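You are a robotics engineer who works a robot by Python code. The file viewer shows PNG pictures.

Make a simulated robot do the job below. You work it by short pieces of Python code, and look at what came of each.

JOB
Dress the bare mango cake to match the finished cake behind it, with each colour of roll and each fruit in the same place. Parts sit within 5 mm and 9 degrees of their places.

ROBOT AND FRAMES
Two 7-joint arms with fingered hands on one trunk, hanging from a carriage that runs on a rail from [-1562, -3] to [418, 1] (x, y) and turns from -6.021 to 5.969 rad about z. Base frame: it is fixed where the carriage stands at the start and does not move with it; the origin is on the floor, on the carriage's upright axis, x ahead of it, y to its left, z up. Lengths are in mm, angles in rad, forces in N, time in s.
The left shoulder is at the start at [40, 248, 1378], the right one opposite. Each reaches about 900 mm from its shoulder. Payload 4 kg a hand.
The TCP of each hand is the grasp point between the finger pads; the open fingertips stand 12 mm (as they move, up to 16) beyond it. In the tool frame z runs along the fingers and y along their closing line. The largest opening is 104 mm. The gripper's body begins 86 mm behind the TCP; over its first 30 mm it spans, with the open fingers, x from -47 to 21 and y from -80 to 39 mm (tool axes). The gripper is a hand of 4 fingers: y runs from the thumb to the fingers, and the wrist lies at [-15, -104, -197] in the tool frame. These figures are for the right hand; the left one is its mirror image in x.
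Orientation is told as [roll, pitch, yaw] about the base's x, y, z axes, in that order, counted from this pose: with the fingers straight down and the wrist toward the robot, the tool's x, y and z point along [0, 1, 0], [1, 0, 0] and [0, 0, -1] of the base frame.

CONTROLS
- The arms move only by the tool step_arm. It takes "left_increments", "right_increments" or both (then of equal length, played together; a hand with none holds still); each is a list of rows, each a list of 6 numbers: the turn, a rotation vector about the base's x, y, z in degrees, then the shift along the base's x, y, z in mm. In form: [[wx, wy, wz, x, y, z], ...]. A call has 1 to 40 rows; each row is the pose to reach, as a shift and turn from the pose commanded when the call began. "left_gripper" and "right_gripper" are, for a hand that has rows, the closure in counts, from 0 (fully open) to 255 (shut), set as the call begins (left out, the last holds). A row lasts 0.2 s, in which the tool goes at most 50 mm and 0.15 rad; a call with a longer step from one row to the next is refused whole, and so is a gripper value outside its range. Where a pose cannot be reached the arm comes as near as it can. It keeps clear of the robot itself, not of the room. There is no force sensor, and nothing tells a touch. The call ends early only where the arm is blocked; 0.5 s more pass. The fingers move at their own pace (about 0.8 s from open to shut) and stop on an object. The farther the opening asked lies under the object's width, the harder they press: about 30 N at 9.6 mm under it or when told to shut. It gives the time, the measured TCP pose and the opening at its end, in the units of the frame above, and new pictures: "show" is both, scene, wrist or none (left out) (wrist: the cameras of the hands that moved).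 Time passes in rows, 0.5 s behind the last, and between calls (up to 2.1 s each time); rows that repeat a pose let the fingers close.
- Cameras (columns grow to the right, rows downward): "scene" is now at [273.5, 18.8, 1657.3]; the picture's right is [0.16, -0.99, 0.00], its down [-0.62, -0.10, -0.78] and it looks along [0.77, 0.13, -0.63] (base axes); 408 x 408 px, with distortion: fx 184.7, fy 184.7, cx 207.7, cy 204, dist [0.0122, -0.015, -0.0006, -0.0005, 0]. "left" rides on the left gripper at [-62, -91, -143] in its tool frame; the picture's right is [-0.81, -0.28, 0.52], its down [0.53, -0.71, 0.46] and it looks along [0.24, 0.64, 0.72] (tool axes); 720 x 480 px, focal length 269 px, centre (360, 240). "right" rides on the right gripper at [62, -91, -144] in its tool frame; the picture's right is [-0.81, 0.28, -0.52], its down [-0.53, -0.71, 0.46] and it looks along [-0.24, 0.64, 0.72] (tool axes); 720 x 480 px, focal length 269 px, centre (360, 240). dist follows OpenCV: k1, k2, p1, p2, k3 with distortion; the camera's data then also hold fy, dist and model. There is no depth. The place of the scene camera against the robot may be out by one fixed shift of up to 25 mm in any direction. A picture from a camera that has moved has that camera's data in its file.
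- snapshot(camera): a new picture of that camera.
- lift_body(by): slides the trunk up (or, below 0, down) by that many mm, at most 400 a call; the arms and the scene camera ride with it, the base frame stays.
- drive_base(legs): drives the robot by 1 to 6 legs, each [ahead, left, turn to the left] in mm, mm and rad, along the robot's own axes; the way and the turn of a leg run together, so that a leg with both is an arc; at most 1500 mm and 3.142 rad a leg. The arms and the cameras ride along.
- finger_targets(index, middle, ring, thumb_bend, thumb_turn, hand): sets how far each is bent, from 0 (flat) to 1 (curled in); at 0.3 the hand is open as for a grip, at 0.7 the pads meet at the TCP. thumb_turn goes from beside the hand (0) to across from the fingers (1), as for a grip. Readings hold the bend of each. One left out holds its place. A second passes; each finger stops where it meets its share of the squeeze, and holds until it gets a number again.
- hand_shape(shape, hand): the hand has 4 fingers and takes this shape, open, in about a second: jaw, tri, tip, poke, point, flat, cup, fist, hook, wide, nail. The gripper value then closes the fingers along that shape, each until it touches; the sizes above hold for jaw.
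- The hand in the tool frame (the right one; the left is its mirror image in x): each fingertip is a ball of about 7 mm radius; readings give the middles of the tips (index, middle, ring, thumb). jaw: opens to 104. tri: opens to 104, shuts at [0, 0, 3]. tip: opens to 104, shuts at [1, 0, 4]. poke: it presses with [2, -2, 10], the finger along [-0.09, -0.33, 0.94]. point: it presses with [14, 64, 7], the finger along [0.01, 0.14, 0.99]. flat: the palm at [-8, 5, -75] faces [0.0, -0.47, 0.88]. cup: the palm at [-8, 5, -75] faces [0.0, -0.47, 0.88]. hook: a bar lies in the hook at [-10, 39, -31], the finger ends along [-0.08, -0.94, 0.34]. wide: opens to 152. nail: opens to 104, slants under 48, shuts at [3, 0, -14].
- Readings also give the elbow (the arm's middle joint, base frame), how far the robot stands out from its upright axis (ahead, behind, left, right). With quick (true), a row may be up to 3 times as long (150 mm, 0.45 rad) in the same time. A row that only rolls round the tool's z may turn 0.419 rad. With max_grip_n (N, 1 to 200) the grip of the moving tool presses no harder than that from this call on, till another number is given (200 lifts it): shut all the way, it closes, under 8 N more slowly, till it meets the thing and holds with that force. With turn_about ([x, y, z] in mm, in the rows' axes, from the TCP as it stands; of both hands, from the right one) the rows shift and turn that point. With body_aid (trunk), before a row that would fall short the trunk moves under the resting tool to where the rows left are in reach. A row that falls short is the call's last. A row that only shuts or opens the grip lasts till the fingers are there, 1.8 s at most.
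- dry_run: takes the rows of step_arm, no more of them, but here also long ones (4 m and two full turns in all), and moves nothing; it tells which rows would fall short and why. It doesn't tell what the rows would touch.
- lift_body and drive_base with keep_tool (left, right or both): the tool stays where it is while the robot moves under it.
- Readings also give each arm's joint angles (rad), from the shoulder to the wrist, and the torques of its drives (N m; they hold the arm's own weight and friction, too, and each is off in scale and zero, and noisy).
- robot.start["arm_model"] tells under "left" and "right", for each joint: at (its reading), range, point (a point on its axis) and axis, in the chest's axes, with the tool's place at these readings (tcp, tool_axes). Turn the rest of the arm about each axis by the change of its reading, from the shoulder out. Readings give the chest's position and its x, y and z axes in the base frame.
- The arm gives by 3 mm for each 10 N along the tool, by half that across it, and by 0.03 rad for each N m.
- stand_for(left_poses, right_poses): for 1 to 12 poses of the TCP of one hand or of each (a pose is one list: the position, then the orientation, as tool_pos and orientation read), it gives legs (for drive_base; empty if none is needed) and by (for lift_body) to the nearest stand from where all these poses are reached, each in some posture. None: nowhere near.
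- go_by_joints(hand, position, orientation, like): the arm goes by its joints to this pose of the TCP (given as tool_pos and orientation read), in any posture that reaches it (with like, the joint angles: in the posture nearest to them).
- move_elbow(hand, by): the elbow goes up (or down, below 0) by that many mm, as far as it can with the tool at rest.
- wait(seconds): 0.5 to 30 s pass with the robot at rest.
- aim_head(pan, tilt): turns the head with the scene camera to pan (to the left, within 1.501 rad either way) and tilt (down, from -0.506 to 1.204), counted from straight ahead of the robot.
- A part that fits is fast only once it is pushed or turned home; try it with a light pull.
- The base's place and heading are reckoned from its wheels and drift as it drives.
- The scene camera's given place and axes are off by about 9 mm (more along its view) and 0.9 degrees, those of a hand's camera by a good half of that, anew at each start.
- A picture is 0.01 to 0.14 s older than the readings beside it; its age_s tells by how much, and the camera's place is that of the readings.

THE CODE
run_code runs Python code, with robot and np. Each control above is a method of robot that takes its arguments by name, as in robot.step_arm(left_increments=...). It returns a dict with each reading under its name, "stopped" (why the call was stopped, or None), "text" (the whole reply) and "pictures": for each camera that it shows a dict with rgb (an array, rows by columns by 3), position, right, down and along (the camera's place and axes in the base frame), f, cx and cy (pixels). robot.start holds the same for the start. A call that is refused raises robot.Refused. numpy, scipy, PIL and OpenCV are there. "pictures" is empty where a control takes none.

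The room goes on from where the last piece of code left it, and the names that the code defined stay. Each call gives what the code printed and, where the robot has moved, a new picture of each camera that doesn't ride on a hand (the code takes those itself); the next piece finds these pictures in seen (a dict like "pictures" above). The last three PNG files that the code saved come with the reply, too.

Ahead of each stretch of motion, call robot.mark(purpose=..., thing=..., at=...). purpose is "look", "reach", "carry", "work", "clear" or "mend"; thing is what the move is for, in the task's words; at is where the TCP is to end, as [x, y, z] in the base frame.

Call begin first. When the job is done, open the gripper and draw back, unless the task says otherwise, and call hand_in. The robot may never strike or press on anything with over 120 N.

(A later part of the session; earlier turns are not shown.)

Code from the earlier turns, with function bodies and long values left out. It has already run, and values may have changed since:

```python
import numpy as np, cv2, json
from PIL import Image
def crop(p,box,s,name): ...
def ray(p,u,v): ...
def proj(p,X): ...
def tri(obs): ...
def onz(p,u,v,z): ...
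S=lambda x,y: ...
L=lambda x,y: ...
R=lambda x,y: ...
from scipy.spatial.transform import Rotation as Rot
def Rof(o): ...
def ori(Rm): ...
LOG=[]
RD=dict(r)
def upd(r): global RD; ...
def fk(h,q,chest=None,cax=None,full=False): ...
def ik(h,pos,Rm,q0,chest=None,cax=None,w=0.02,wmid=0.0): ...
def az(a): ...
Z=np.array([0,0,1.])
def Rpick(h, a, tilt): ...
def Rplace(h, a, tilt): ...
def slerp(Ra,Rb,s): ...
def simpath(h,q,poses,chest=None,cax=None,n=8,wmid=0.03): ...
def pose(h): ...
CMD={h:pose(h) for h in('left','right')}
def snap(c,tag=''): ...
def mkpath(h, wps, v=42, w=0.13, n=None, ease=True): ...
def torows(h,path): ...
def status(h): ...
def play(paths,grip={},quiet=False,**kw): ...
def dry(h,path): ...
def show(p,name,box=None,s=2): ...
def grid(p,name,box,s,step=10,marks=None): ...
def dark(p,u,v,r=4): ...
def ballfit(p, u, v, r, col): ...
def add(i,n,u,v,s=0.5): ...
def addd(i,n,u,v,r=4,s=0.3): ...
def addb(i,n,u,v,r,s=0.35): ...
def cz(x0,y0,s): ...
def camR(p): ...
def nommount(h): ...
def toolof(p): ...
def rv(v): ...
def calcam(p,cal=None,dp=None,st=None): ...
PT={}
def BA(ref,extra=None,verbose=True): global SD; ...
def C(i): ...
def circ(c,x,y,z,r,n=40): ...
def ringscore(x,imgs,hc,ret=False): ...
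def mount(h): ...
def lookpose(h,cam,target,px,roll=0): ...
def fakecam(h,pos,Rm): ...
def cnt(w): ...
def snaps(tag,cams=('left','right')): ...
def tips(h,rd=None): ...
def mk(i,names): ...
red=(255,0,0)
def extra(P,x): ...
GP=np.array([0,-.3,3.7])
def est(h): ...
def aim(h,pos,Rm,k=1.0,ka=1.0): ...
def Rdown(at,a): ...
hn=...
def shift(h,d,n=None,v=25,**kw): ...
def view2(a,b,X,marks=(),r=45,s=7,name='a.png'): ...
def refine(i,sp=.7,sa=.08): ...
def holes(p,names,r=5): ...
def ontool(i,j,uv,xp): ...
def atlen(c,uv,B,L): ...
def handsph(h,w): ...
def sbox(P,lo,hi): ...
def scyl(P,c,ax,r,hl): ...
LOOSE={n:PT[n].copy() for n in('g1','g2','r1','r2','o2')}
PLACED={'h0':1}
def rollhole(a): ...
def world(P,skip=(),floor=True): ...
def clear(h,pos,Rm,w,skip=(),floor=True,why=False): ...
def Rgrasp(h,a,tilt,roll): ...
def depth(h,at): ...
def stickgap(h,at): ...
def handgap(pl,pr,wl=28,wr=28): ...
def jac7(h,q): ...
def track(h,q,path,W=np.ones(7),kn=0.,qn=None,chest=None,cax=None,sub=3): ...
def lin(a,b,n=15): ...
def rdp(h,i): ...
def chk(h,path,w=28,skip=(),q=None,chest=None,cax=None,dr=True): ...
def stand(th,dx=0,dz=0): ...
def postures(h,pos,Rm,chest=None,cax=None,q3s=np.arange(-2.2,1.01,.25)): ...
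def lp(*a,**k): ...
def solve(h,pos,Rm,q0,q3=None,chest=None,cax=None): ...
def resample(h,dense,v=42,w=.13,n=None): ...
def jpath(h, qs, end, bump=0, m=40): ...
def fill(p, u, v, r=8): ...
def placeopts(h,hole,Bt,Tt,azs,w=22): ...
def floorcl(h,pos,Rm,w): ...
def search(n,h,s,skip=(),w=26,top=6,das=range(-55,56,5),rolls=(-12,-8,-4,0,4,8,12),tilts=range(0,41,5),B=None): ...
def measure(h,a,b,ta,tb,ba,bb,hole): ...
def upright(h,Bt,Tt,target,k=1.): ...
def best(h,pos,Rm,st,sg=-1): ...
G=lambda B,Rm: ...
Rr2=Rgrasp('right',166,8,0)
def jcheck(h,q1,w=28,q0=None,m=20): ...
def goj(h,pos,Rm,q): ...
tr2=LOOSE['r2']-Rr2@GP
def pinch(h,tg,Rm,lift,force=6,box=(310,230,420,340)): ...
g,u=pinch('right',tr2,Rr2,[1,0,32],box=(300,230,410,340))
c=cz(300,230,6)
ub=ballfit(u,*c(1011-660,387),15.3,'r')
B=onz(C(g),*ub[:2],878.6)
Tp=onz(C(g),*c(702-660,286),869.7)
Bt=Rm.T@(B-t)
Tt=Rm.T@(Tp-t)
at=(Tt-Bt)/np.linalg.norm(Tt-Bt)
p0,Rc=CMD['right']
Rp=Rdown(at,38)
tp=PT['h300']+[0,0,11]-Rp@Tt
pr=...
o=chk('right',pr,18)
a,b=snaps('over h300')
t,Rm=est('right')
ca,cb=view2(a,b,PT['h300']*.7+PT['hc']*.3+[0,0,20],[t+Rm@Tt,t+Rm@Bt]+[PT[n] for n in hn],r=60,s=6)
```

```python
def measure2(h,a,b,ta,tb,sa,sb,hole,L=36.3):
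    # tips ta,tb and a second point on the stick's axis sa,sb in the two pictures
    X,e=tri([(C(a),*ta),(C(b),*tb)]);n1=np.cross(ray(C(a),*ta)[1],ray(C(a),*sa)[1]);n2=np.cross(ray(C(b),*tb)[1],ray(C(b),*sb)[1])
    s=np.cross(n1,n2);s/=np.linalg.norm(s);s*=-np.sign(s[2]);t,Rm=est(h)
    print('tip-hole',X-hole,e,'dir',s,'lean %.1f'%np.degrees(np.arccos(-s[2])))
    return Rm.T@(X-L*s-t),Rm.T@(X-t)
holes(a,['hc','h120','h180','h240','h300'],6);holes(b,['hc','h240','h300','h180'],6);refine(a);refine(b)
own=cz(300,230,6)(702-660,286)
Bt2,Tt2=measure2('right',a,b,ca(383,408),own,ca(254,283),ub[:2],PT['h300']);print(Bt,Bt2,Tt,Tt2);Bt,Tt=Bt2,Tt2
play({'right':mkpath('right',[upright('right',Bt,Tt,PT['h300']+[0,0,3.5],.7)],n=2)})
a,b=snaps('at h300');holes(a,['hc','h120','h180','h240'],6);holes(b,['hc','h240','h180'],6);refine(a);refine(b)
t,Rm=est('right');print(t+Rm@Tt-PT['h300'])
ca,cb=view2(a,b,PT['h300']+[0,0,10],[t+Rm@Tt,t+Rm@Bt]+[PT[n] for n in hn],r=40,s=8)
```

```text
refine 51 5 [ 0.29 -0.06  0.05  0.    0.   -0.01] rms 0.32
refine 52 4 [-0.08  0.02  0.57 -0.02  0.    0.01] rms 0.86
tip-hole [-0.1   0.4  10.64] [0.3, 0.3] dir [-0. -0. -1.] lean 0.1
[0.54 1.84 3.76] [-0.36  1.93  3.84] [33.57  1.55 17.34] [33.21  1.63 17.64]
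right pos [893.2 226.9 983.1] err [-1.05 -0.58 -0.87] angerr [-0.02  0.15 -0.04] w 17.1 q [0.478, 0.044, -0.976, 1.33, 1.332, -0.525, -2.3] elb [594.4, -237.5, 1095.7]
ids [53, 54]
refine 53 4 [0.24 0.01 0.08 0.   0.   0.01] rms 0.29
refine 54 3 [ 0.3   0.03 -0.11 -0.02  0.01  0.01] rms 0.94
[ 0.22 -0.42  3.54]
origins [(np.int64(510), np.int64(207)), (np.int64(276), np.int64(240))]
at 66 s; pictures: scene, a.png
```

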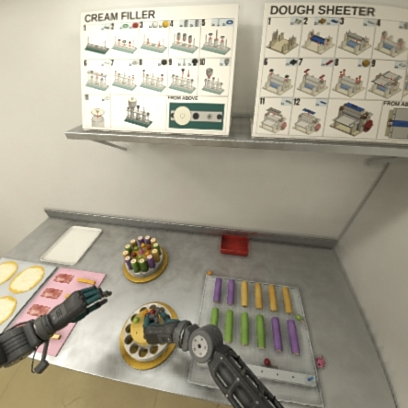

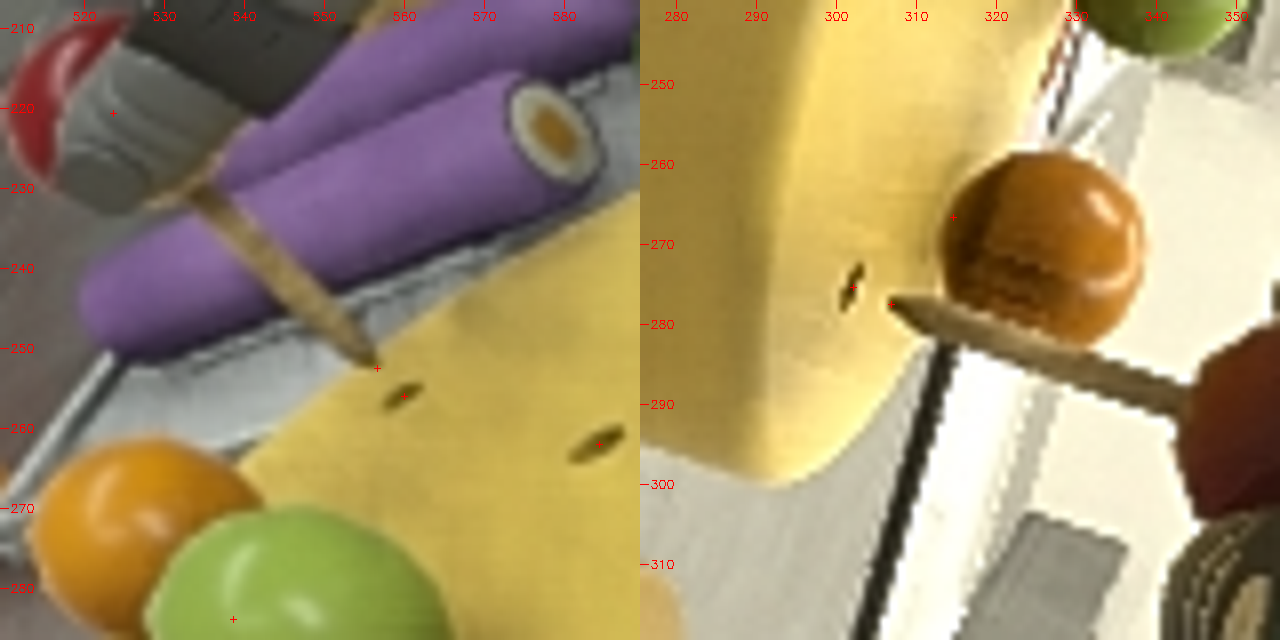

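```python
def insert(h,dxy,depth):
    p0,Rc=CMD[h];d=np.r_[dxy[:2],0]
    zs=[3,7.5,13,19,depth] if depth>21 else [3,7.5,depth] if depth<15 else [3,7.5,12.5,depth]
    return play({h:[(p0+d-Z*z,Rc) for z in zs]})
robot.mark(purpose='work',thing='red fruit into its hole',at=(t+[0,0,-25]).round().tolist())
insert('right',[-.1,.2],25.5)
a,b=snaps('in h300');t,Rm=est('right');print(t+Rm@Tt-PT['h300'],RD['right_width'])
u2=ballfit(b,*ub[:2],15.3,'r');print(ub,u2)
view2(a,b,PT['h300']+[0,0,10],[t+Rm@Bt],r=40,s=8,name='b.png')
if np.hypot(u2[0]-ub[0],u2[1]-ub[1])<2.5 and RD['right_width']>15:
    robot.mark(purpose='clear',thing='red fruit',at=(t+[-14,-11,55]).round().tolist())
    play({'right':[CMD['right']]},grip={'right':cnt(26)},quiet=True)
    p0,Rc=CMD['right'];bk=-az(38)
    play({'right':[(p0+bk*2+Z*6,Rc),(p0+bk*8+Z*22,Rc),(p0+bk*18+Z*50,Rc)]})
    a,b=snaps('after h300');PLACED['h300']=1
    view2(a,b,PT['h300']+[0,0,10],[PT['h300']+[0,0,9.8]],r=40,s=8)
```

```text
right pos [892.9 228.1 958. ] err [-1.25  0.42 -0.47] angerr [-0.02  0.15 -0.04] w 17.1 q [0.459, 0.016, -0.965, 1.248, 1.419, -0.513, -2.438] elb [588.5, -226.4, 1096.2]
ids [55, 56]
[ -0.51   0.69 -21.7 ] 17.1
(np.float64(357.81134791698486), np.float64(294.7083723743506), np.float64(0.053174658343741875)) (np.float64(357.4531894981848), np.float64(294.50901267533027), np.float64(0.05122572085201533))
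origins [(np.int64(510), np.int64(207)), (np.int64(311), np.int64(254))]
right pos [ 881.1  217.5 1009.3] err [1.13 0.9  0.83] angerr [-0.02  0.15 -0.04] w 26.8 q [0.468, 0.103, -0.983, 1.47, 1.216, -0.548, -2.136] elb [592.6, -255.2, 1097.0]
ids [57, 58]
origins [(np.int64(510), np.int64(206)), (np.int64(242), np.int64(240))]
at 70 s; pictures: scene, b.png, a.png
```

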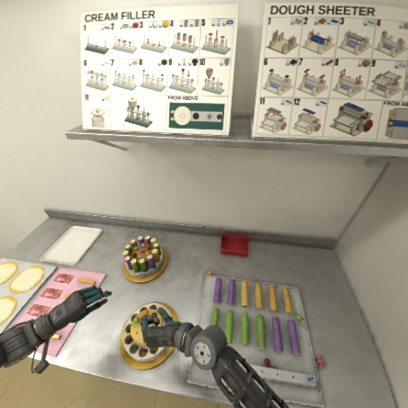

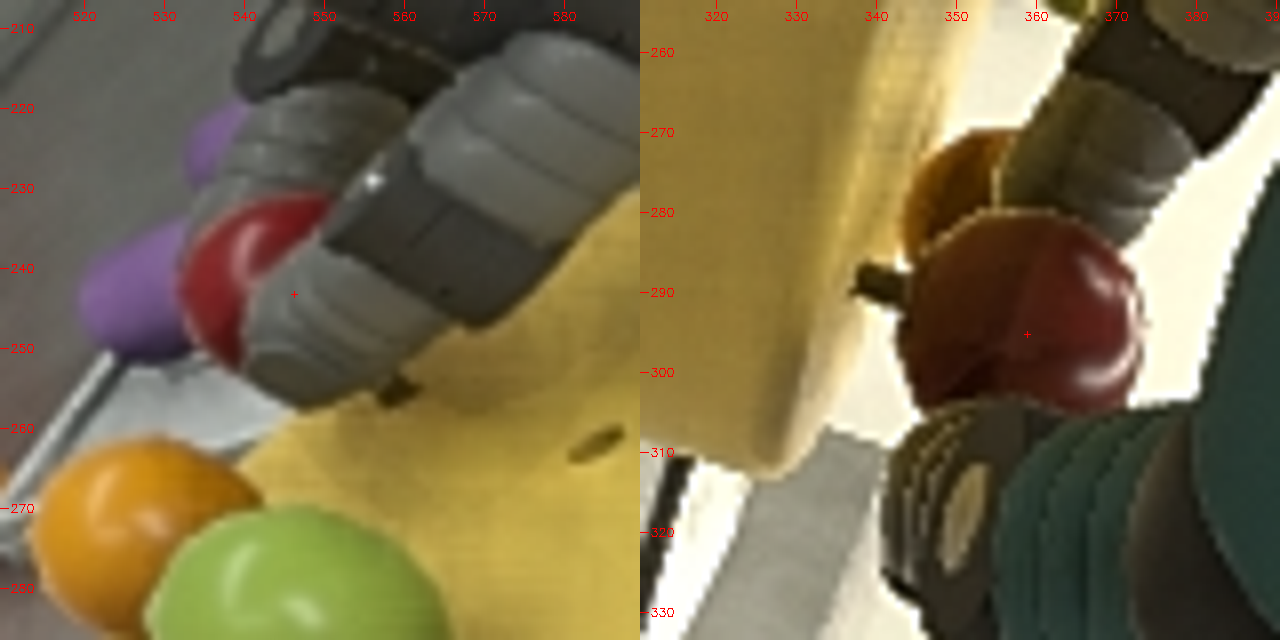

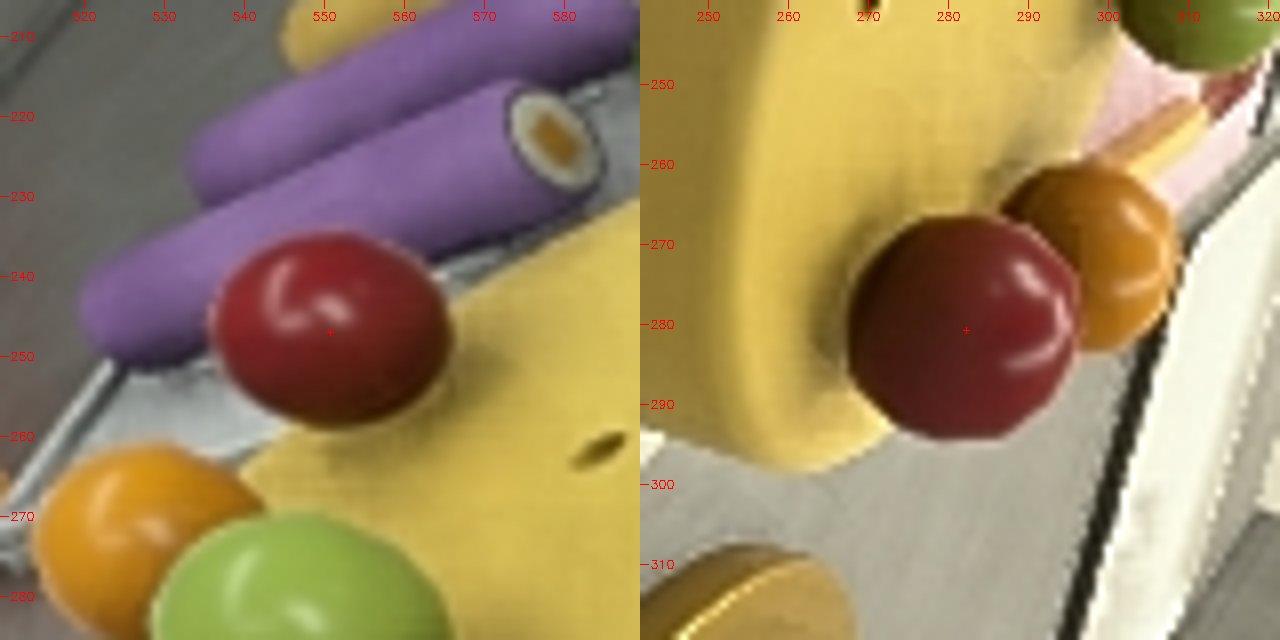

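```python
B0=LOOSE['r1'].copy();s0=(PT['r1t']-PT['r1']);s0/=np.linalg.norm(s0);a0=np.degrees(np.arctan2(s0[1],s0[0]));print(B0,s0,a0)
def cl2(h,B,Rm,w,skip):
    S=handsph(h,w);D=world(B-Rm@GP+S[:,:3]@Rm.T,skip,False);D.pop('rim');m={k:(v-S[:,3]).min() for k,v in D.items()};k=min(m,key=m.get);return round(float(m[k]),1),k
def sdir(a,dn): return np.cos(np.radians(dn))*az(a)-np.sin(np.radians(dn))*Z
res=[]
for a1 in(-160,-165,-170):
  for t1 in(5,12,18):
    R1=Rgrasp('right',a1,t1,7);c1=cl2('right',B0,R1,26,('r1',))
    if c1[0]<2 or stickgap('right',R1.T@s0)<.8: continue
    for rot in(-30,-40,-50):
      s1=sdir(a0+rot,12);R2=Rot.from_rotvec(np.cross(Z,az(a0+rot))*np.radians(12-2.5)).as_matrix()@rv([0,0,rot])@R1
      for x in(855,858,861):
        if x+36.3*s1[0]<826: continue
        for y in(-157,-170,-183):
          B1=np.array([x,y,878.6]);c2=cl2('right',B1,R2,26,('r1',))
          if c2[0]<1.5: continue
          for da in(-25,-15):
            for t3 in(5,12,20):
              R3=Rgrasp('right',a0+rot+da,t3,2);c3=cl2('right',B1,R3,26,('r1',))
              res.append((min(c1[0],c2[0],c3[0]),round(depth('right',R3.T@s1),1),a1,t1,rot,x,y,da,t3,c1,c2,c3,round(floorcl('right',B1-R2@GP,R2,26),1)))
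res.sort(key=lambda r:-(min(r[0],3.5)+.15*min(r[1],24)))
for r_ in res[:8]: print(r_)
```

```text
[ 842.85 -157.58  878.6 ] [-0.29 -0.96 -0.04] -106.74814246045378
(3.2, np.float64(19.8), -160, 18, -30, 855, -157, -25, 5, (3.2, 'rack'), (4.3, 'n4'), (3.5, 'n5'), np.float64(2.0))
(3.2, np.float64(19.8), -160, 18, -30, 855, -183, -25, 5, (3.2, 'rack'), (8.0, 'n4'), (3.8, 'n5'), np.float64(2.0))
(1.9, np.float64(22.1), -160, 18, -30, 855, -183, -25, 12, (3.2, 'rack'), (8.0, 'n4'), (1.9, 'n5'), np.float64(2.0))
(1.8, np.float64(22.1), -160, 18, -30, 855, -157, -25, 12, (3.2, 'rack'), (4.3, 'n4'), (1.8, 'n5'), np.float64(2.0))
(2.0, np.float64(19.8), -160, 18, -30, 855, -170, -25, 5, (3.2, 'rack'), (5.7, 'n4'), (2.0, 'n5'), np.float64(2.0))
(1.2, np.float64(24.4), -160, 18, -30, 855, -157, -15, 5, (3.2, 'rack'), (4.3, 'n4'), (1.2, 'n5'), np.float64(2.0))
(1.3, np.float64(19.8), -160, 18, -30, 858, -157, -25, 5, (3.2, 'rack'), (4.3, 'n4'), (1.3, 'n5'), np.float64(2.0))
(1.2, np.float64(19.8), -160, 18, -30, 858, -183, -25, 5, (3.2, 'rack'), (5.2, 'n4'), (1.2, 'n5'), np.float64(2.0))
at 70 s; pictures: none, as the robot has not moved
```

```python
search('r1','right',s0,skip=('n4',),das=range(-65,-35,5),top=5,rolls=(4,8,12),tilts=range(20,50,5))
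search('r1','right',s0,skip=('n4','n3','n5'),das=range(-65,-35,5),top=3,rolls=(4,8,12),tilts=range(20,50,5))
for t_ in(25,32,40): print(t_,best('right',*G(B0,Rgrasp('right',-158,t_,10)),{}))
for t_ in(25,35,45):
    print('holder',t_,best('right',*G([862,-326,878],Rgrasp('right',-38,t_,0)),{}),clear('right',*G([862.5,-325.5,878],Rgrasp('right',-38,t_,0)),22,(),True,True))
```

```text
r1 right (3.6, 'n3', 15.4, -157, 35, 12, 0.5, [0.41, -0.74, 0.53])
r1 right (3.7, 'rack', 14.5, -157, 30, 12, 0.5, [0.46, -0.74, 0.5])
r1 right (4.5, 'rack', 14.0, -157, 35, 8, 0.0, [0.44, -0.75, 0.49])
r1 right (3.0, 'n3', 13.8, -162, 40, 12, 0.5, [0.3, -0.79, 0.53])
r1 right (3.0, 'n5', 13.7, -157, 40, 4, 0.0, [0.43, -0.76, 0.49])
r1 right (3.1, 'rack', 18.5, -152, 45, 12, 0.5, [0.37, -0.68, 0.63])
r1 right (2.9, 'rack', 18.2, -152, 45, 8, 0.0, [0.4, -0.69, 0.6])
r1 right (2.8, 'rack', 18.5, -152, 40, 12, 0.5, [0.42, -0.68, 0.6])
25 ([1.1, 0.4, -1.6, 1.0, 1.9, -1.4, -1.3], 0.61, [697.0, -359.0, 1228.0])
32 ([1.2, 0.3, -1.9, 0.9, 2.2, -1.4, -1.4], 0.59, [720.0, -321.0, 1249.0])
40 ([1.1, 0.2, -1.9, 0.5, 2.2, -1.6, -1.4], 0.41, [719.0, -268.0, 1229.0])
holder 25 ([0.1, -0.1, -0.1, 1.5, -0.8, -1.8, 2.4], 0.21, [498.0, -221.0, 1060.0]) (-1.2, 'rim', [0.0, -20.0, 8.0, 4.0])
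holder 35 ([0.0, -0.1, -0.1, 1.5, -1.0, -1.7, 2.5], 0.28, [476.0, -205.0, 1058.0]) (-7.4, 'candle', [-12.0, 0.0, -108.0, 33.0])
holder 45 ([-0.0, -0.2, -0.1, 1.5, -1.1, -1.6, 2.7], 0.24, [459.0, -193.0, 1058.0]) (-13.6, 'candle', [-12.0, 0.0, -108.0, 33.0])
at 70 s; pictures: none, as the robot has not moved
```

```python
def ringpts(c,ax,r,n=24):
    ax=ax/np.linalg.norm(ax);e1=np.cross(ax,[.3,.2,1]);e1/=np.linalg.norm(e1);e2=np.cross(ax,e1);a=np.linspace(0,2*np.pi,n,endpoint=False)
    return c+r*(np.cos(a)[:,None]*e1+np.sin(a)[:,None]*e2)
hax=PT['ps']-PT['pm'];HL=np.linalg.norm(hax);hax/=HL;print(HL,hax)
def holdermarks(c,pm,ax):
    M=[(*x,(0,0,255)) for x in proj(c,ringpts(pm,ax,7.5))]+[(*x,(0,255,0)) for x in proj(c,ringpts(pm+17.5*ax,ax,7.5))]+[(*x,(255,255,0)) for x in proj(c,ringpts(pm+17.5*ax,ax,14))]+[(*x,(0,255,255)) for x in proj(c,ringpts(pm,ax,3.5,12))]
    return M+[(*proj(c,pm+HL*ax),(0,0,255))]
i1=grid(LOG[47],None,(275,410,345,480),10,10,holdermarks(C(47),PT['pm'],hax));i2=grid(LOG[5],None,(268,430,318,480),14,10,holdermarks(C(5),PT['pm'],hax))
Image.fromarray(np.hstack([i1,i2])).save('a.png')
grid(LOG[48],'b.png',(260,270,310,325),14,10,[(*x,(255,0,0)) for x in proj(C(48),ringpts(PT['cb'],Z,3.2,12))]+[(*x,(255,255,0)) for x in proj(C(48),ringpts(PT['cb']+[0,0,36],Z,3,12))])
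```

```text
46.22548218952968 [ 0.7  -0.56 -0.43]
at 70 s; pictures: a.png, b.png
```

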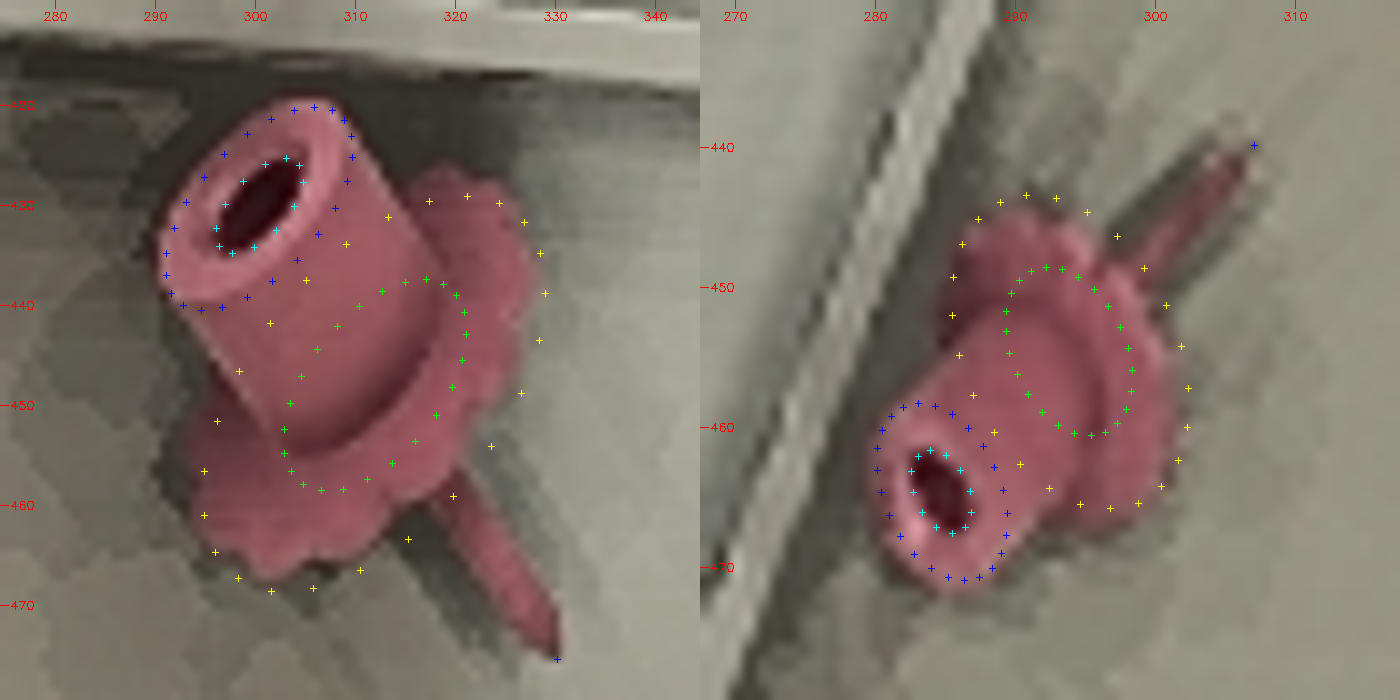

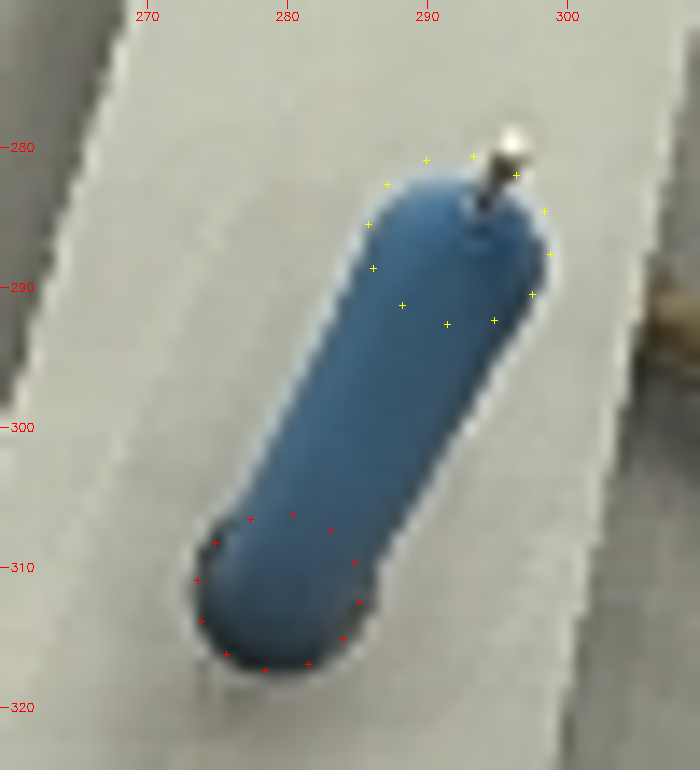

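```python
ha=np.degrees(np.arctan2(hax[1],hax[0]))
HG=PT['pm']+5.5*hax
for t_,ro in((20,10),(22,12),(24,14),(22,18)):
    Rh=Rot.from_rotvec(hax*np.radians(ro)).as_matrix()@Rpick('right',ha,t_);print(t_,ro,Rh[:,1],clear('right',*G(HG,Rh),22,(),True,True),clear('right',*G(HG,Rh),14,(),True,True),cl2('right',HG,Rh,22,()),best('right',*G(HG,Rh),{}),best('right',*G(HG+[0,0,70],Rh),{}))
Rh=Rot.from_rotvec(hax*np.radians(12)).as_matrix()@Rpick('right',ha,22)
pre=(HG-Rh@GP+[5,-5,75],Rh);lp('right',*pre,q3s=[-.7,-.4,-.1])
print(np.degrees(Rot.from_matrix(Rh@CMD['right'][1].T).as_rotvec()))
```

```text
20 10 [-0.67 -0.72 -0.16] (1.4, 'rim', [0.0, -20.0, 8.0, 4.0]) (1.1, 'rim', [0.0, -16.0, 8.0, 4.0]) (7.2, 'rack') ([0.1, 0.0, -0.1, 1.6, -0.5, -1.9, 2.4], 0.14, [503.0, -250.0, 1060.0]) ([0.2, -0.4, 0.2, 1.7, -1.0, -1.8, 2.1], 0.05, [515.0, -140.0, 1082.0])
22 12 [-0.68 -0.71 -0.19] (2.0, 'rim', [0.0, -18.0, 3.0, 8.0]) (1.6, 'rim', [0.0, -14.0, 3.0, 8.0]) (5.6, 'rack') ([0.1, 0.0, -0.1, 1.6, -0.5, -1.8, 2.5], 0.17, [496.0, -250.0, 1059.0]) ([0.2, -0.4, 0.2, 1.8, -1.0, -1.8, 2.1], 0.04, [509.0, -137.0, 1081.0])
24 14 [-0.69 -0.69 -0.22] (2.6, 'rim', [0.0, -18.0, 3.0, 8.0]) (2.0, 'rim', [0.0, -14.0, 3.0, 8.0]) (4.0, 'rack') ([0.1, 0.0, -0.1, 1.6, -0.5, -1.8, 2.5], 0.19, [490.0, -250.0, 1058.0]) ([0.1, -0.4, 0.2, 1.8, -1.0, -1.7, 2.1], 0.03, [503.0, -135.0, 1081.0])
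22 18 [-0.7  -0.66 -0.28] (3.7, 'rim', [0.0, -18.0, 3.0, 8.0]) (3.0, 'rim', [0.0, -14.0, 3.0, 8.0]) (5.4, 'rack') ([0.1, 0.1, -0.1, 1.6, -0.4, -1.8, 2.6], 0.18, [489.0, -264.0, 1058.0]) ([0.1, -0.3, 0.2, 1.8, -0.9, -1.8, 2.2], 0.07, [505.0, -147.0, 1077.0])
[-96.77  -4.48  68.2 ]
at 70 s; pictures: none, as the robot has not moved
```

```python
th=HG-Rh@GP
Rh0=Rot.from_rotvec(hax*np.radians(12)).as_matrix()@Rpick('right',ha+8,38)
pre=(th+[0,0,85],Rh0)
for q3 in(-.6,-.35,-.15):
    qg=solve('right',*pre,[.1,0,-.1,1.6,-.5,-1.8,2.5],q3);P=jcheck('right',qg);print(handgap([CMD['left']],P))
    path=lin(pre,(th+[0,0,25],slerp(Rh,Rh0,.15)),4)+lin((th+[0,0,25],slerp(Rh,Rh0,.15)),(th,Rh),2)
    o=chk('right',path,22,q=qg,dr=False);print([x[0][5].round(2) for x in o])
```

```text
right joint path min clear (-11.8, 'rack', [0.0, -22.0, 3.0, 8.0]) at 12 min z 887.0 min elb y -392.0 q [ 0.19  0.52 -0.6   1.89 -0.2  -2.02  2.93]
(127, 0)
right rows 6 min clear (2.0, 'rim', [0.0, -18.0, 3.0, 8.0]) at 5 forearm 90 ikerr 0.0 end q [ 0.21  0.37 -0.46  1.6  -0.06 -1.94  2.82] elb [ 522. -353. 1084.] min elb y -377.0
[np.float64(-2.0), np.float64(-2.0), np.float64(-1.99), np.float64(-1.98), np.float64(-1.96), np.float64(-1.94)]
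right joint path min clear (-2.5, 'n3', [0.0, 21.0, 4.0, 7.0]) at 13 min z 904.0 min elb y -319.0 q [ 0.05  0.26 -0.35  1.89 -0.53 -1.92  2.65]
(127, 0)
right rows 6 min clear (2.0, 'rim', [0.0, -18.0, 3.0, 8.0]) at 5 forearm 90 ikerr 0.0 end q [ 0.13  0.16 -0.23  1.6  -0.35 -1.9   2.61] elb [ 503. -293. 1064.] min elb y -313.0
[np.float64(-1.92), np.float64(-1.93), np.float64(-1.93), np.float64(-1.93), np.float64(-1.92), np.float64(-1.9)]
right joint path min clear (23.6, 'candle', [-30.0, 24.0, -33.0, 10.0]) at 19 min z 935.0 min elb y -254.0 q [-0.02 -0.03 -0.15  1.89 -0.81 -1.75  2.43]
(127, 0)
right rows 6 min clear (2.0, 'rim', [0.0, -18.0, 3.0, 8.0]) at 5 forearm 94 ikerr 0.0 end q [ 0.1  -0.08 -0.01  1.6  -0.65 -1.79  2.4 ] elb [ 494. -220. 1060.] min elb y -229.0
[np.float64(-1.77), np.float64(-1.78), np.float64(-1.8), np.float64(-1.81), np.float64(-1.8), np.float64(-1.79)]
at 70 s; pictures: none, as the robot has not moved
```

```python
pre=(th+[0,0,105],Rh0);qg=solve('right',*pre,[.1,0,-.1,1.6,-.5,-1.8,2.5],-.15);P=jcheck('right',qg)
robot.mark(purpose='reach',thing='candle holder',at=th.round().tolist())
goj('right',*pre,qg)
b,=snaps('pre holder',['right'])
path=mkpath('right',[aim('right',th+[0,0,22],slerp(Rh,Rh0,.1))],v=30);chk('right',path,22)
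grid(b,'a.png',(140,150,460,440),4,20,mk(b['id'],['pm','ps','g2','g2t','n6','f6','n5']))
```

```text
right joint path min clear (35.4, 'ph300', [0.0, 21.0, 4.0, 7.0]) at 2 min z 950.0 min elb y -254.0 q [-0.01 -0.03 -0.15  1.93 -0.82 -1.79  2.39]
right pos [ 861.  -325.1  986.6] err [0.07 0.15 0.69] angerr [0.04 0.12 0.12] w 26.8 q [0.009, 0.044, -0.197, 1.925, -0.752, -1.841, 2.442] elb [461.8, -255.7, 1054.0]
t 75.6
ids [59]
right rows 5 min clear (18.8, 'candle', [-27.0, 0.0, -38.0, 8.0]) at 3 forearm 109 ikerr 0.0 end q [ 0.09 -0.02 -0.07  1.66 -0.61 -1.85  2.43] elb [ 491. -238. 1059.] min elb y -252.0
    every row is in reach
at 76 s; pictures: scene, a.png
```

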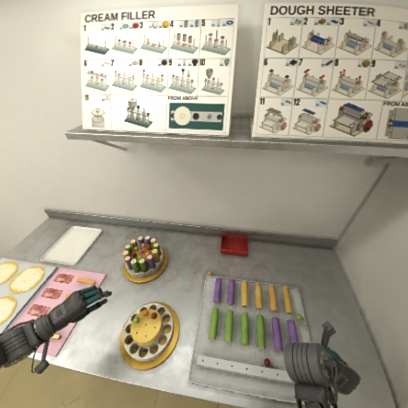

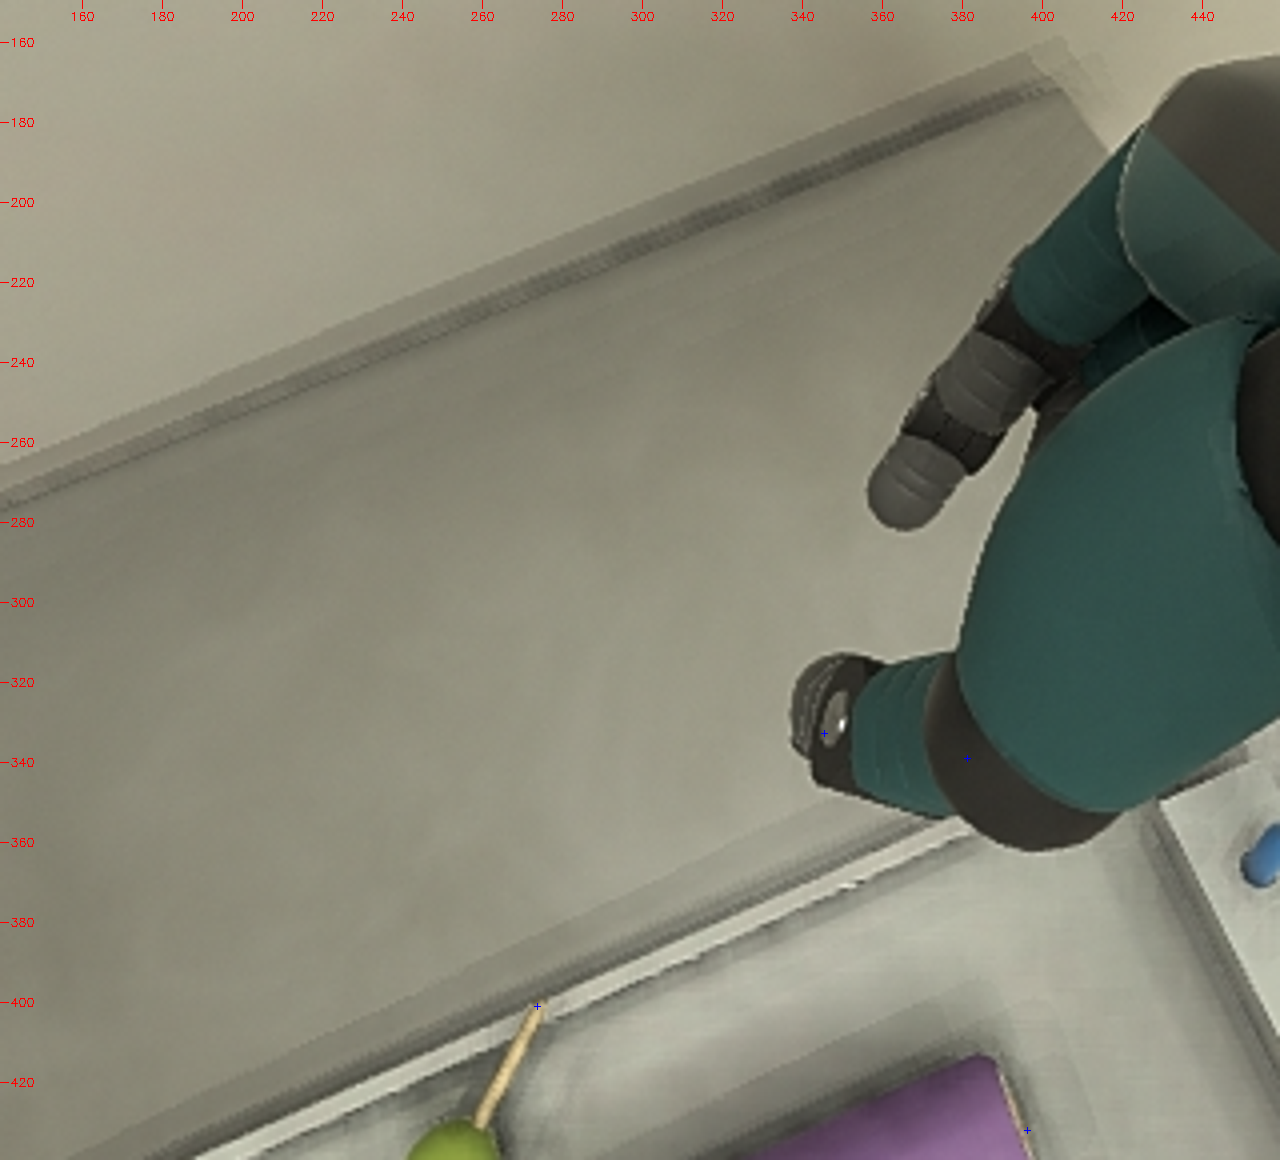

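```python
c=cz(140,150,4);add(59,'g2t',*c(541,1000));add(59,'cb',*c(1261,868),.8);addb(59,'g2',*proj(C(59),PT['g2']),12)
path=mkpath('right',[aim('right',th+[0,0,40],slerp(Rh,Rh0,.2)),aim('right',th+[0,0,14],Rh)],v=30);chk('right',path,24,dr=False)
play({'right':path},grip={'right':cnt(23)})
b,=snaps('near holder',['right'])
grid(b,'a.png',(270,230,430,370),7,10,holdermarks(C(b),PT['pm'],hax)[:24]+mk(b['id'],['pm','ps','g2t'])+[(*x,red) for x in proj(C(b),tips('right'))])
```

```text
right rows 5 min clear (15.1, 'rack', [-28.0, 12.0, -36.0, 9.0]) at 4 forearm 103 ikerr 0.0 end q [ 0.11 -0.03 -0.06  1.63 -0.59 -1.85  2.42] elb [ 496. -237. 1060.] min elb y -252.0
right pos [ 861.4 -324.9  894.3] err [ 0.29  0.26 -0.27] angerr [-0.14 -0.11  0.09] w 24.5 q [0.106, -0.028, -0.061, 1.63, -0.595, -1.843, 2.428] elb [494.6, -235.4, 1059.8]
ids [60]
at 77 s; pictures: scene, a.png
```

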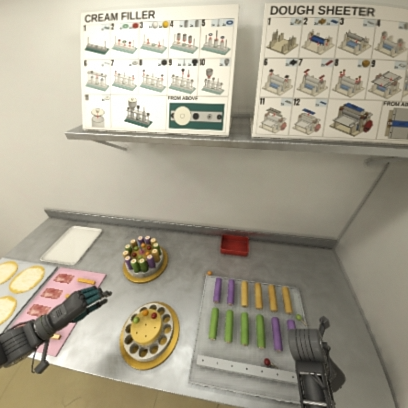

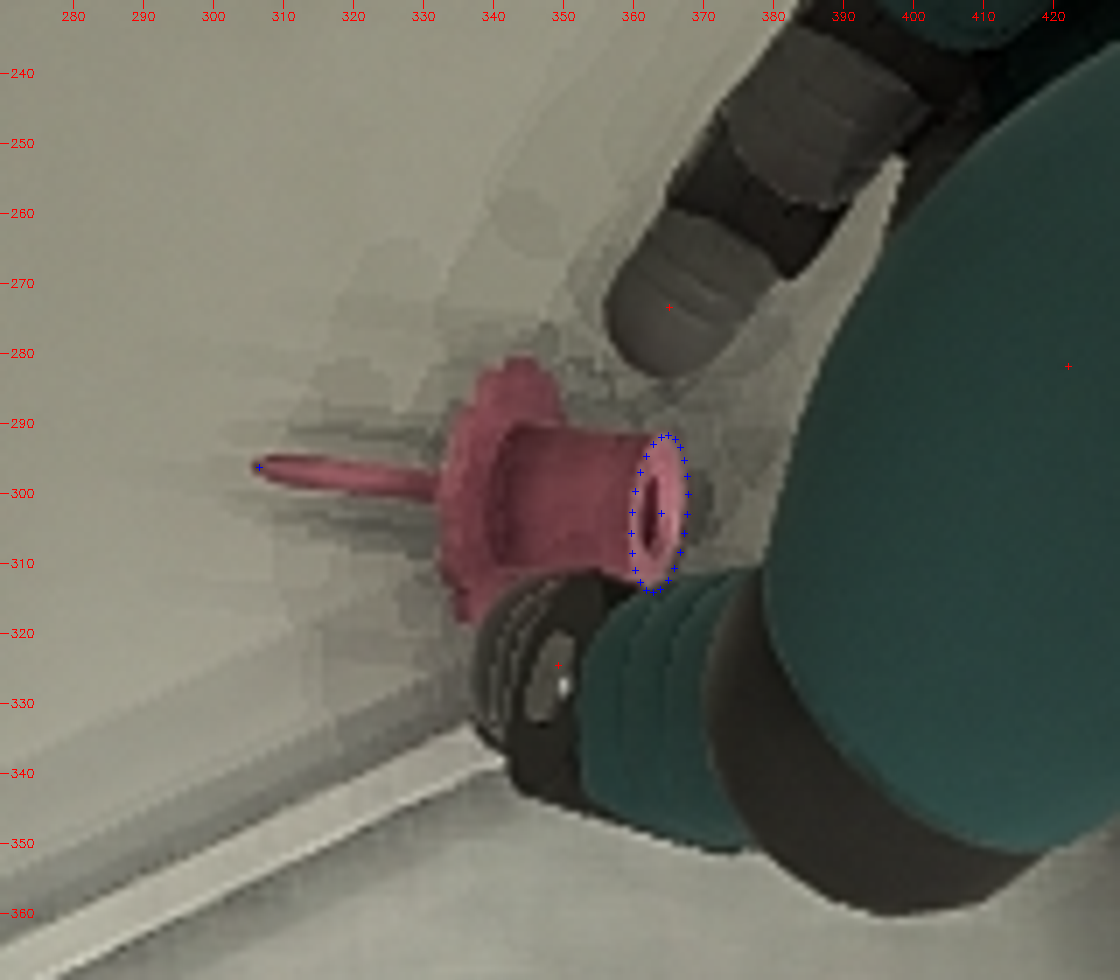

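```python
c=cz(270,230,7);add(60,'pm',*c(656,512));add(60,'ps',*c(253,467));BA(1,extra,0);print(PT['pm'],PT['ps'])
hax=PT['ps']-PT['pm'];HL=np.linalg.norm(hax);hax/=HL;HG=PT['pm']+5.3*hax;th=HG-Rh@GP
g,u=pinch('right',th,Rh,[0,-2,32],box=(300,230,410,340))
```

```text
[ 858.93 -322.58  879.7 ] [ 891.63 -348.63  859.16]
right pos [ 861.6 -325.6  883.3] err [1.07 0.1  1.36] angerr [0.08 0.13 0.27] w 12.4 q [0.108, -0.03, -0.054, 1.6, -0.588, -1.824, 2.433] elb [494.6, -235.4, 1059.8]
[[1.3, 12.2, 4.1], [-10.1, -4.1, -50.8], [-25.2, -6.8, -57.6], [-0.4, -11.4, 3.1]]
ids [61]
tcp-target [-0.34 -0.15  1.65]
lifted width 10.0 [[1.3, 12.2, 4.1], [-7.6, -3.2, -59.0], [-25.0, -5.2, -65.4], [-0.4, -11.4, 3.1]]
ids [62]
at 80 s; pictures: scene, a.png
```

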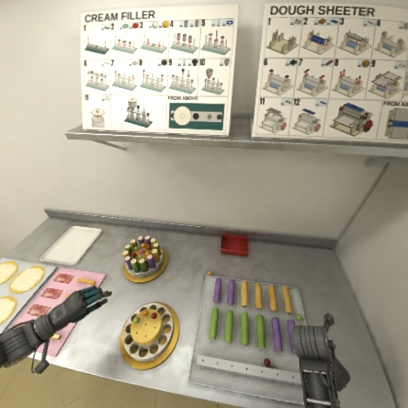

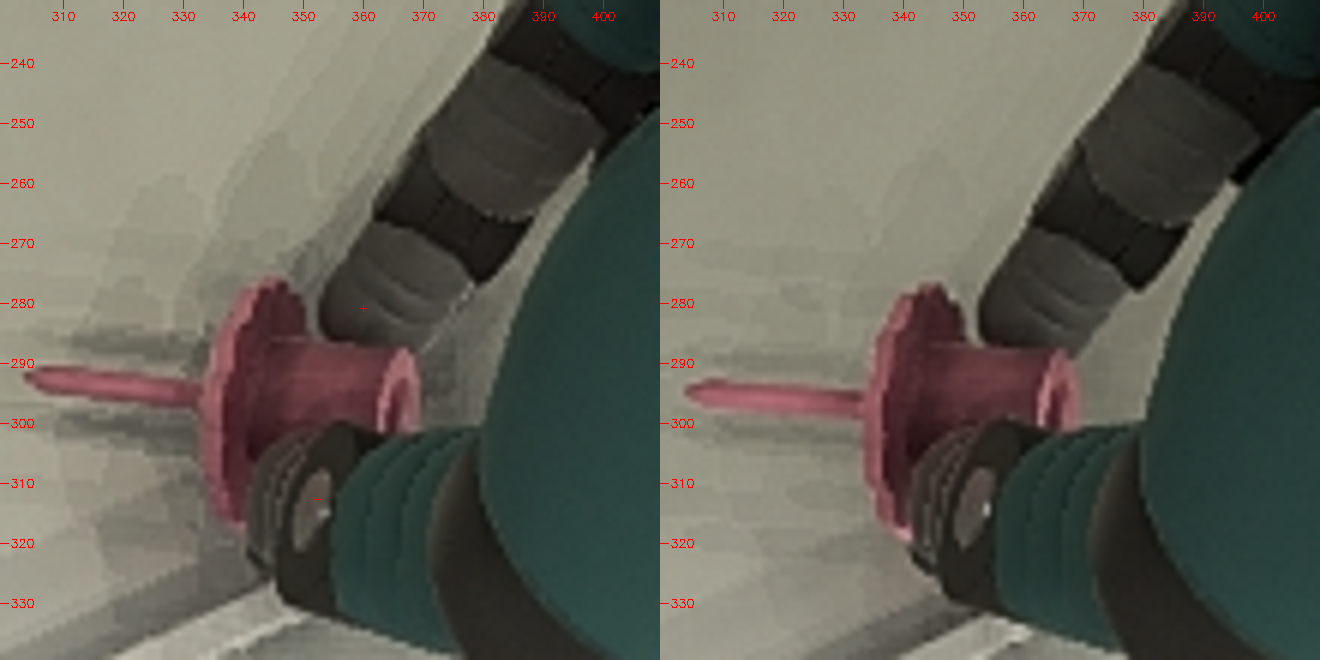

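```python
c=cz(300,230,6)
for im_,m_,t_ in((g,(402,393),(23,377)),(u,(1060-660,396),(684-660,392))):
    M=ontool2=None
    t,Rm=C(im_)['tool'];o,d=ray(C(im_),*c(*m_));o=Rm.T@(o-t);d=Rm.T@d;M=o+d*(0.4-o[1])/d[1]
    o2_,d2=ray(C(im_),*c(*t_));d2=Rm.T@d2;T_=o+d2*(0.4-o[1])/d2[1];print(M,T_,np.linalg.norm(T_-M))
t,Rm=C(g)['tool'];print('from world',Rm.T@(PT['pm']-t),Rm.T@(PT['ps']-t))
upd(robot.wait(seconds=1.0));u2,=snaps('creep',['right']);print(RD['right_width'],RD['right_fingertips'])
box=(295,260,385,335);Image.fromarray(np.hstack([grid(u,None,box,8,10),grid(u2,None,box,8,10)])).save('a.png')
```

```text
[-2.28  0.4  -3.23] [27.39  0.4  37.04] 50.015323901708214
[-2.48  0.4  -2.52] [25.84  0.4  40.41] 51.431646475247724
from world [-4.01 -0.33  1.4 ] [27.29 -0.27 35.89]
ids [63]
10.0 [[1.3, 12.2, 4.1], [-8.6, -1.7, -58.1], [-25.0, -5.2, -65.4], [-0.4, -11.4, 3.1]]
at 81 s; pictures: scene, a.png
```

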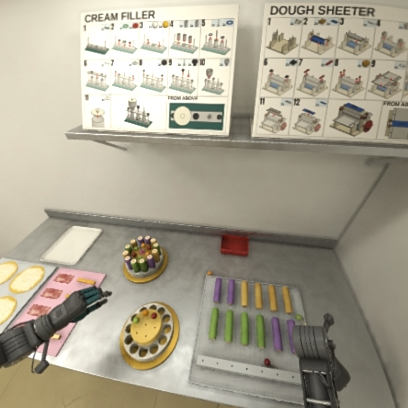

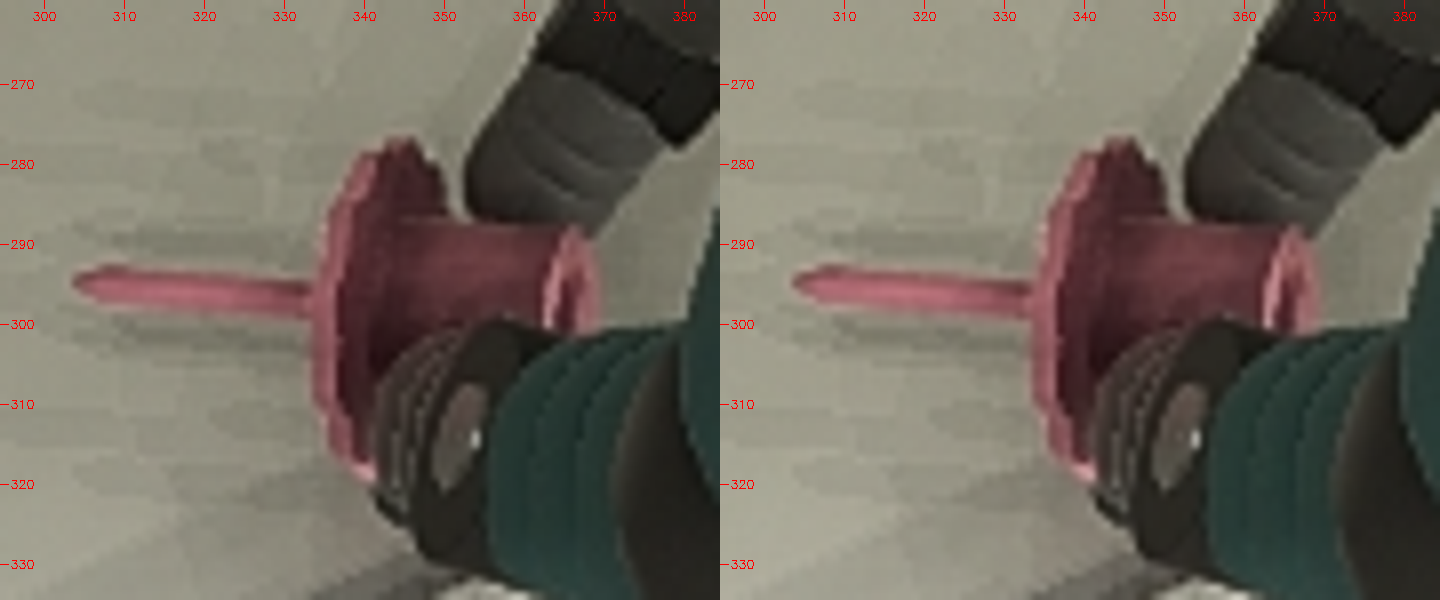

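```python
t,Rm=C(u)['tool'];o,d=ray(C(u),*c(400,396));o=Rm.T@(o-t);d=Rm.T@d;M=o+d*(1.3-o[1])/d[1]
sol=[Rm.T@(x-t) for x in atlen(C(u),c(24,392),t+Rm@M,46.6)];print(M,sol)
Tt=sol[1];at=(Tt-M)/46.6;Bt=Tt-36.3*at;print(at)
placeopts('right','hc',Bt,Tt,[0,12,23],w=19)
Rp=Rdown(at,15);tp=PT['hc']+[0,0,12]-Rp@Tt;p0,Rc=CMD['right']
def via(h,Ra,Rb,camaz,tilt): return Rpick(h,camaz,tilt)
wp=[(p0+[5,0,45],slerp(Rc,Rpick('right',0,25),.3)),([880,-210,1000],Rpick('right',25,15)),([875,0,1020],Rpick('right',105,-10)),([865,190,1025],Rpick('right',180,-36)),(tp,Rp)]
pr=mkpath('right',wp);o=chk('right',pr,12);print(handgap([CMD['left']],pr));print([(x[0][5].round(2),x[2][3][1].round()) for x in o[::2]])
```

```text
[-3.13  1.3  -1.08] [array([ 35.34, -23.49,  -9.84]), array([27.  , -2.52, 34.26])]
[ 0.65 -0.08  0.76]
0 depth 25.0 None cam az -152 h 110 [([0.6, -0.1, -1.2, 1.4, 0.0, -0.8, -0.3], 0.29)]
12 depth 25.0 None cam az -140 h 110 [([0.6, -0.0, -1.2, 1.4, 0.3, -0.7, -0.6], 0.36)]
23 depth 25.0 None cam az -129 h 110 [([0.7, -0.0, -1.2, 1.4, 0.6, -0.7, -0.9], 0.39)]
right rows 35 min clear (25.3, 'candle', [-27.0, 0.0, -38.0, 8.0]) at 0 forearm 125 ikerr 0.0 end q [ 0.82  0.02 -1.4   1.44  0.42 -0.67 -0.42] elb [ 672. -223. 1161.] min elb y -320.0
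    right hand would fall short: row 26 (row 26: the arm would meet the robot's body; short by 13.0 mm and 4.555 rad; another posture of the arm reaches the last pose; with body_aid the robot looks for a place from which the rows are in reach)
(84, 34)
[(np.float64(-1.9), np.float64(-242.0)), (np.float64(-1.91), np.float64(-263.0)), (np.float64(-1.88), np.float64(-277.0)), (np.float64(-1.84), np.float64(-290.0)), (np.float64(-1.81), np.float64(-303.0)), (np.float64(-1.77), np.float64(-314.0)), (np.float64(-1.74), np.float64(-319.0)), (np.float64(-1.7), np.float64(-320.0)), (np.float64(-1.67), np.float64(-318.0)), (np.float64(-1.64), np.float64(-310.0)), (np.float64(-1.61), np.float64(-299.0)), (np.float64(-1.53), np.float64(-291.0)), (np.float64(-1.41), np.float64(-288.0)), (np.float64(-1.3), np.float64(-284.0)), (np.float64(-1.17), np.float64(-276.0)), (np.float64(-1.05), np.float64(-266.0)), (np.float64(-0.9), np.float64(-249.0)), (np.float64(-0.67), np.float64(-223.0))]
at 81 s; pictures: scene
```

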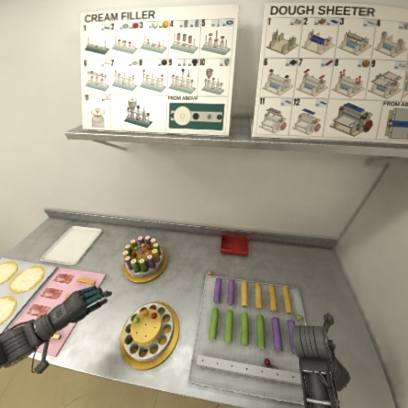

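```python
def torows(h,path):
    p0,Ra=CMD[h];prev=np.zeros(3);out=[]
    for p,Rm in path:
        v=Rot.from_matrix(Rm@Ra.T).as_rotvec();n=np.linalg.norm(v)
        if n>1e-6: v=min((v,v*(1-2*np.pi/n)),key=lambda x:np.linalg.norm(x-prev))
        prev=v;out.append([*np.degrees(v).round(3).tolist(),*(p-p0).round(2).tolist()])
    return out
pr=mkpath('right',wp,w=.14);o=chk('right',pr,12)
rw=np.array(torows('right',pr));print(np.linalg.norm(np.diff(np.vstack([np.zeros(6),rw])[:,:3],axis=0),axis=1).max())
```

```text
right rows 33 min clear (25.6, 'candle', [-27.0, 0.0, -38.0, 8.0]) at 0 forearm 125 ikerr 0.0 end q [ 0.82  0.02 -1.4   1.44  0.42 -0.67 -0.42] elb [ 672. -223. 1162.] min elb y -320.0
    every row is in reach
11.146007626051581
at 81 s; pictures: scene
```

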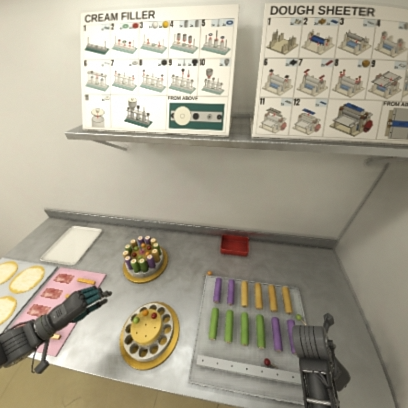

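```python
robot.mark(purpose='carry',thing='candle holder',at=tp.round().tolist())
try:
    play({'right':pr})
    a,b=snaps('over hc');print(RD['right_fingertips'])
    t,Rm=est('right')
    ca,cb=view2(a,b,PT['hc']+[0,0,25],[t+Rm@Tt,t+Rm@M]+[PT[n] for n in hn],r=60,s=6)
except robot.Refused as e: print('refused',e)
```

```text
right pos [866.5 250.2 997.2] err [-0.45  0.03 -0.81] angerr [-0.17 -0.08  0.13] w 10.1 q [0.82, 0.019, -1.396, 1.443, 0.431, -0.67, -0.436] elb [670.3, -222.5, 1160.0]
ids [64, 65]
[[0.6, 10.7, 4.0], [-8.6, -1.7, -58.1], [-24.6, -3.8, -65.0], [1.4, -11.5, 2.4]]
origins [(np.int64(497), np.int64(175)), (np.int64(261), np.int64(234))]
at 88 s; pictures: scene, a.png
```

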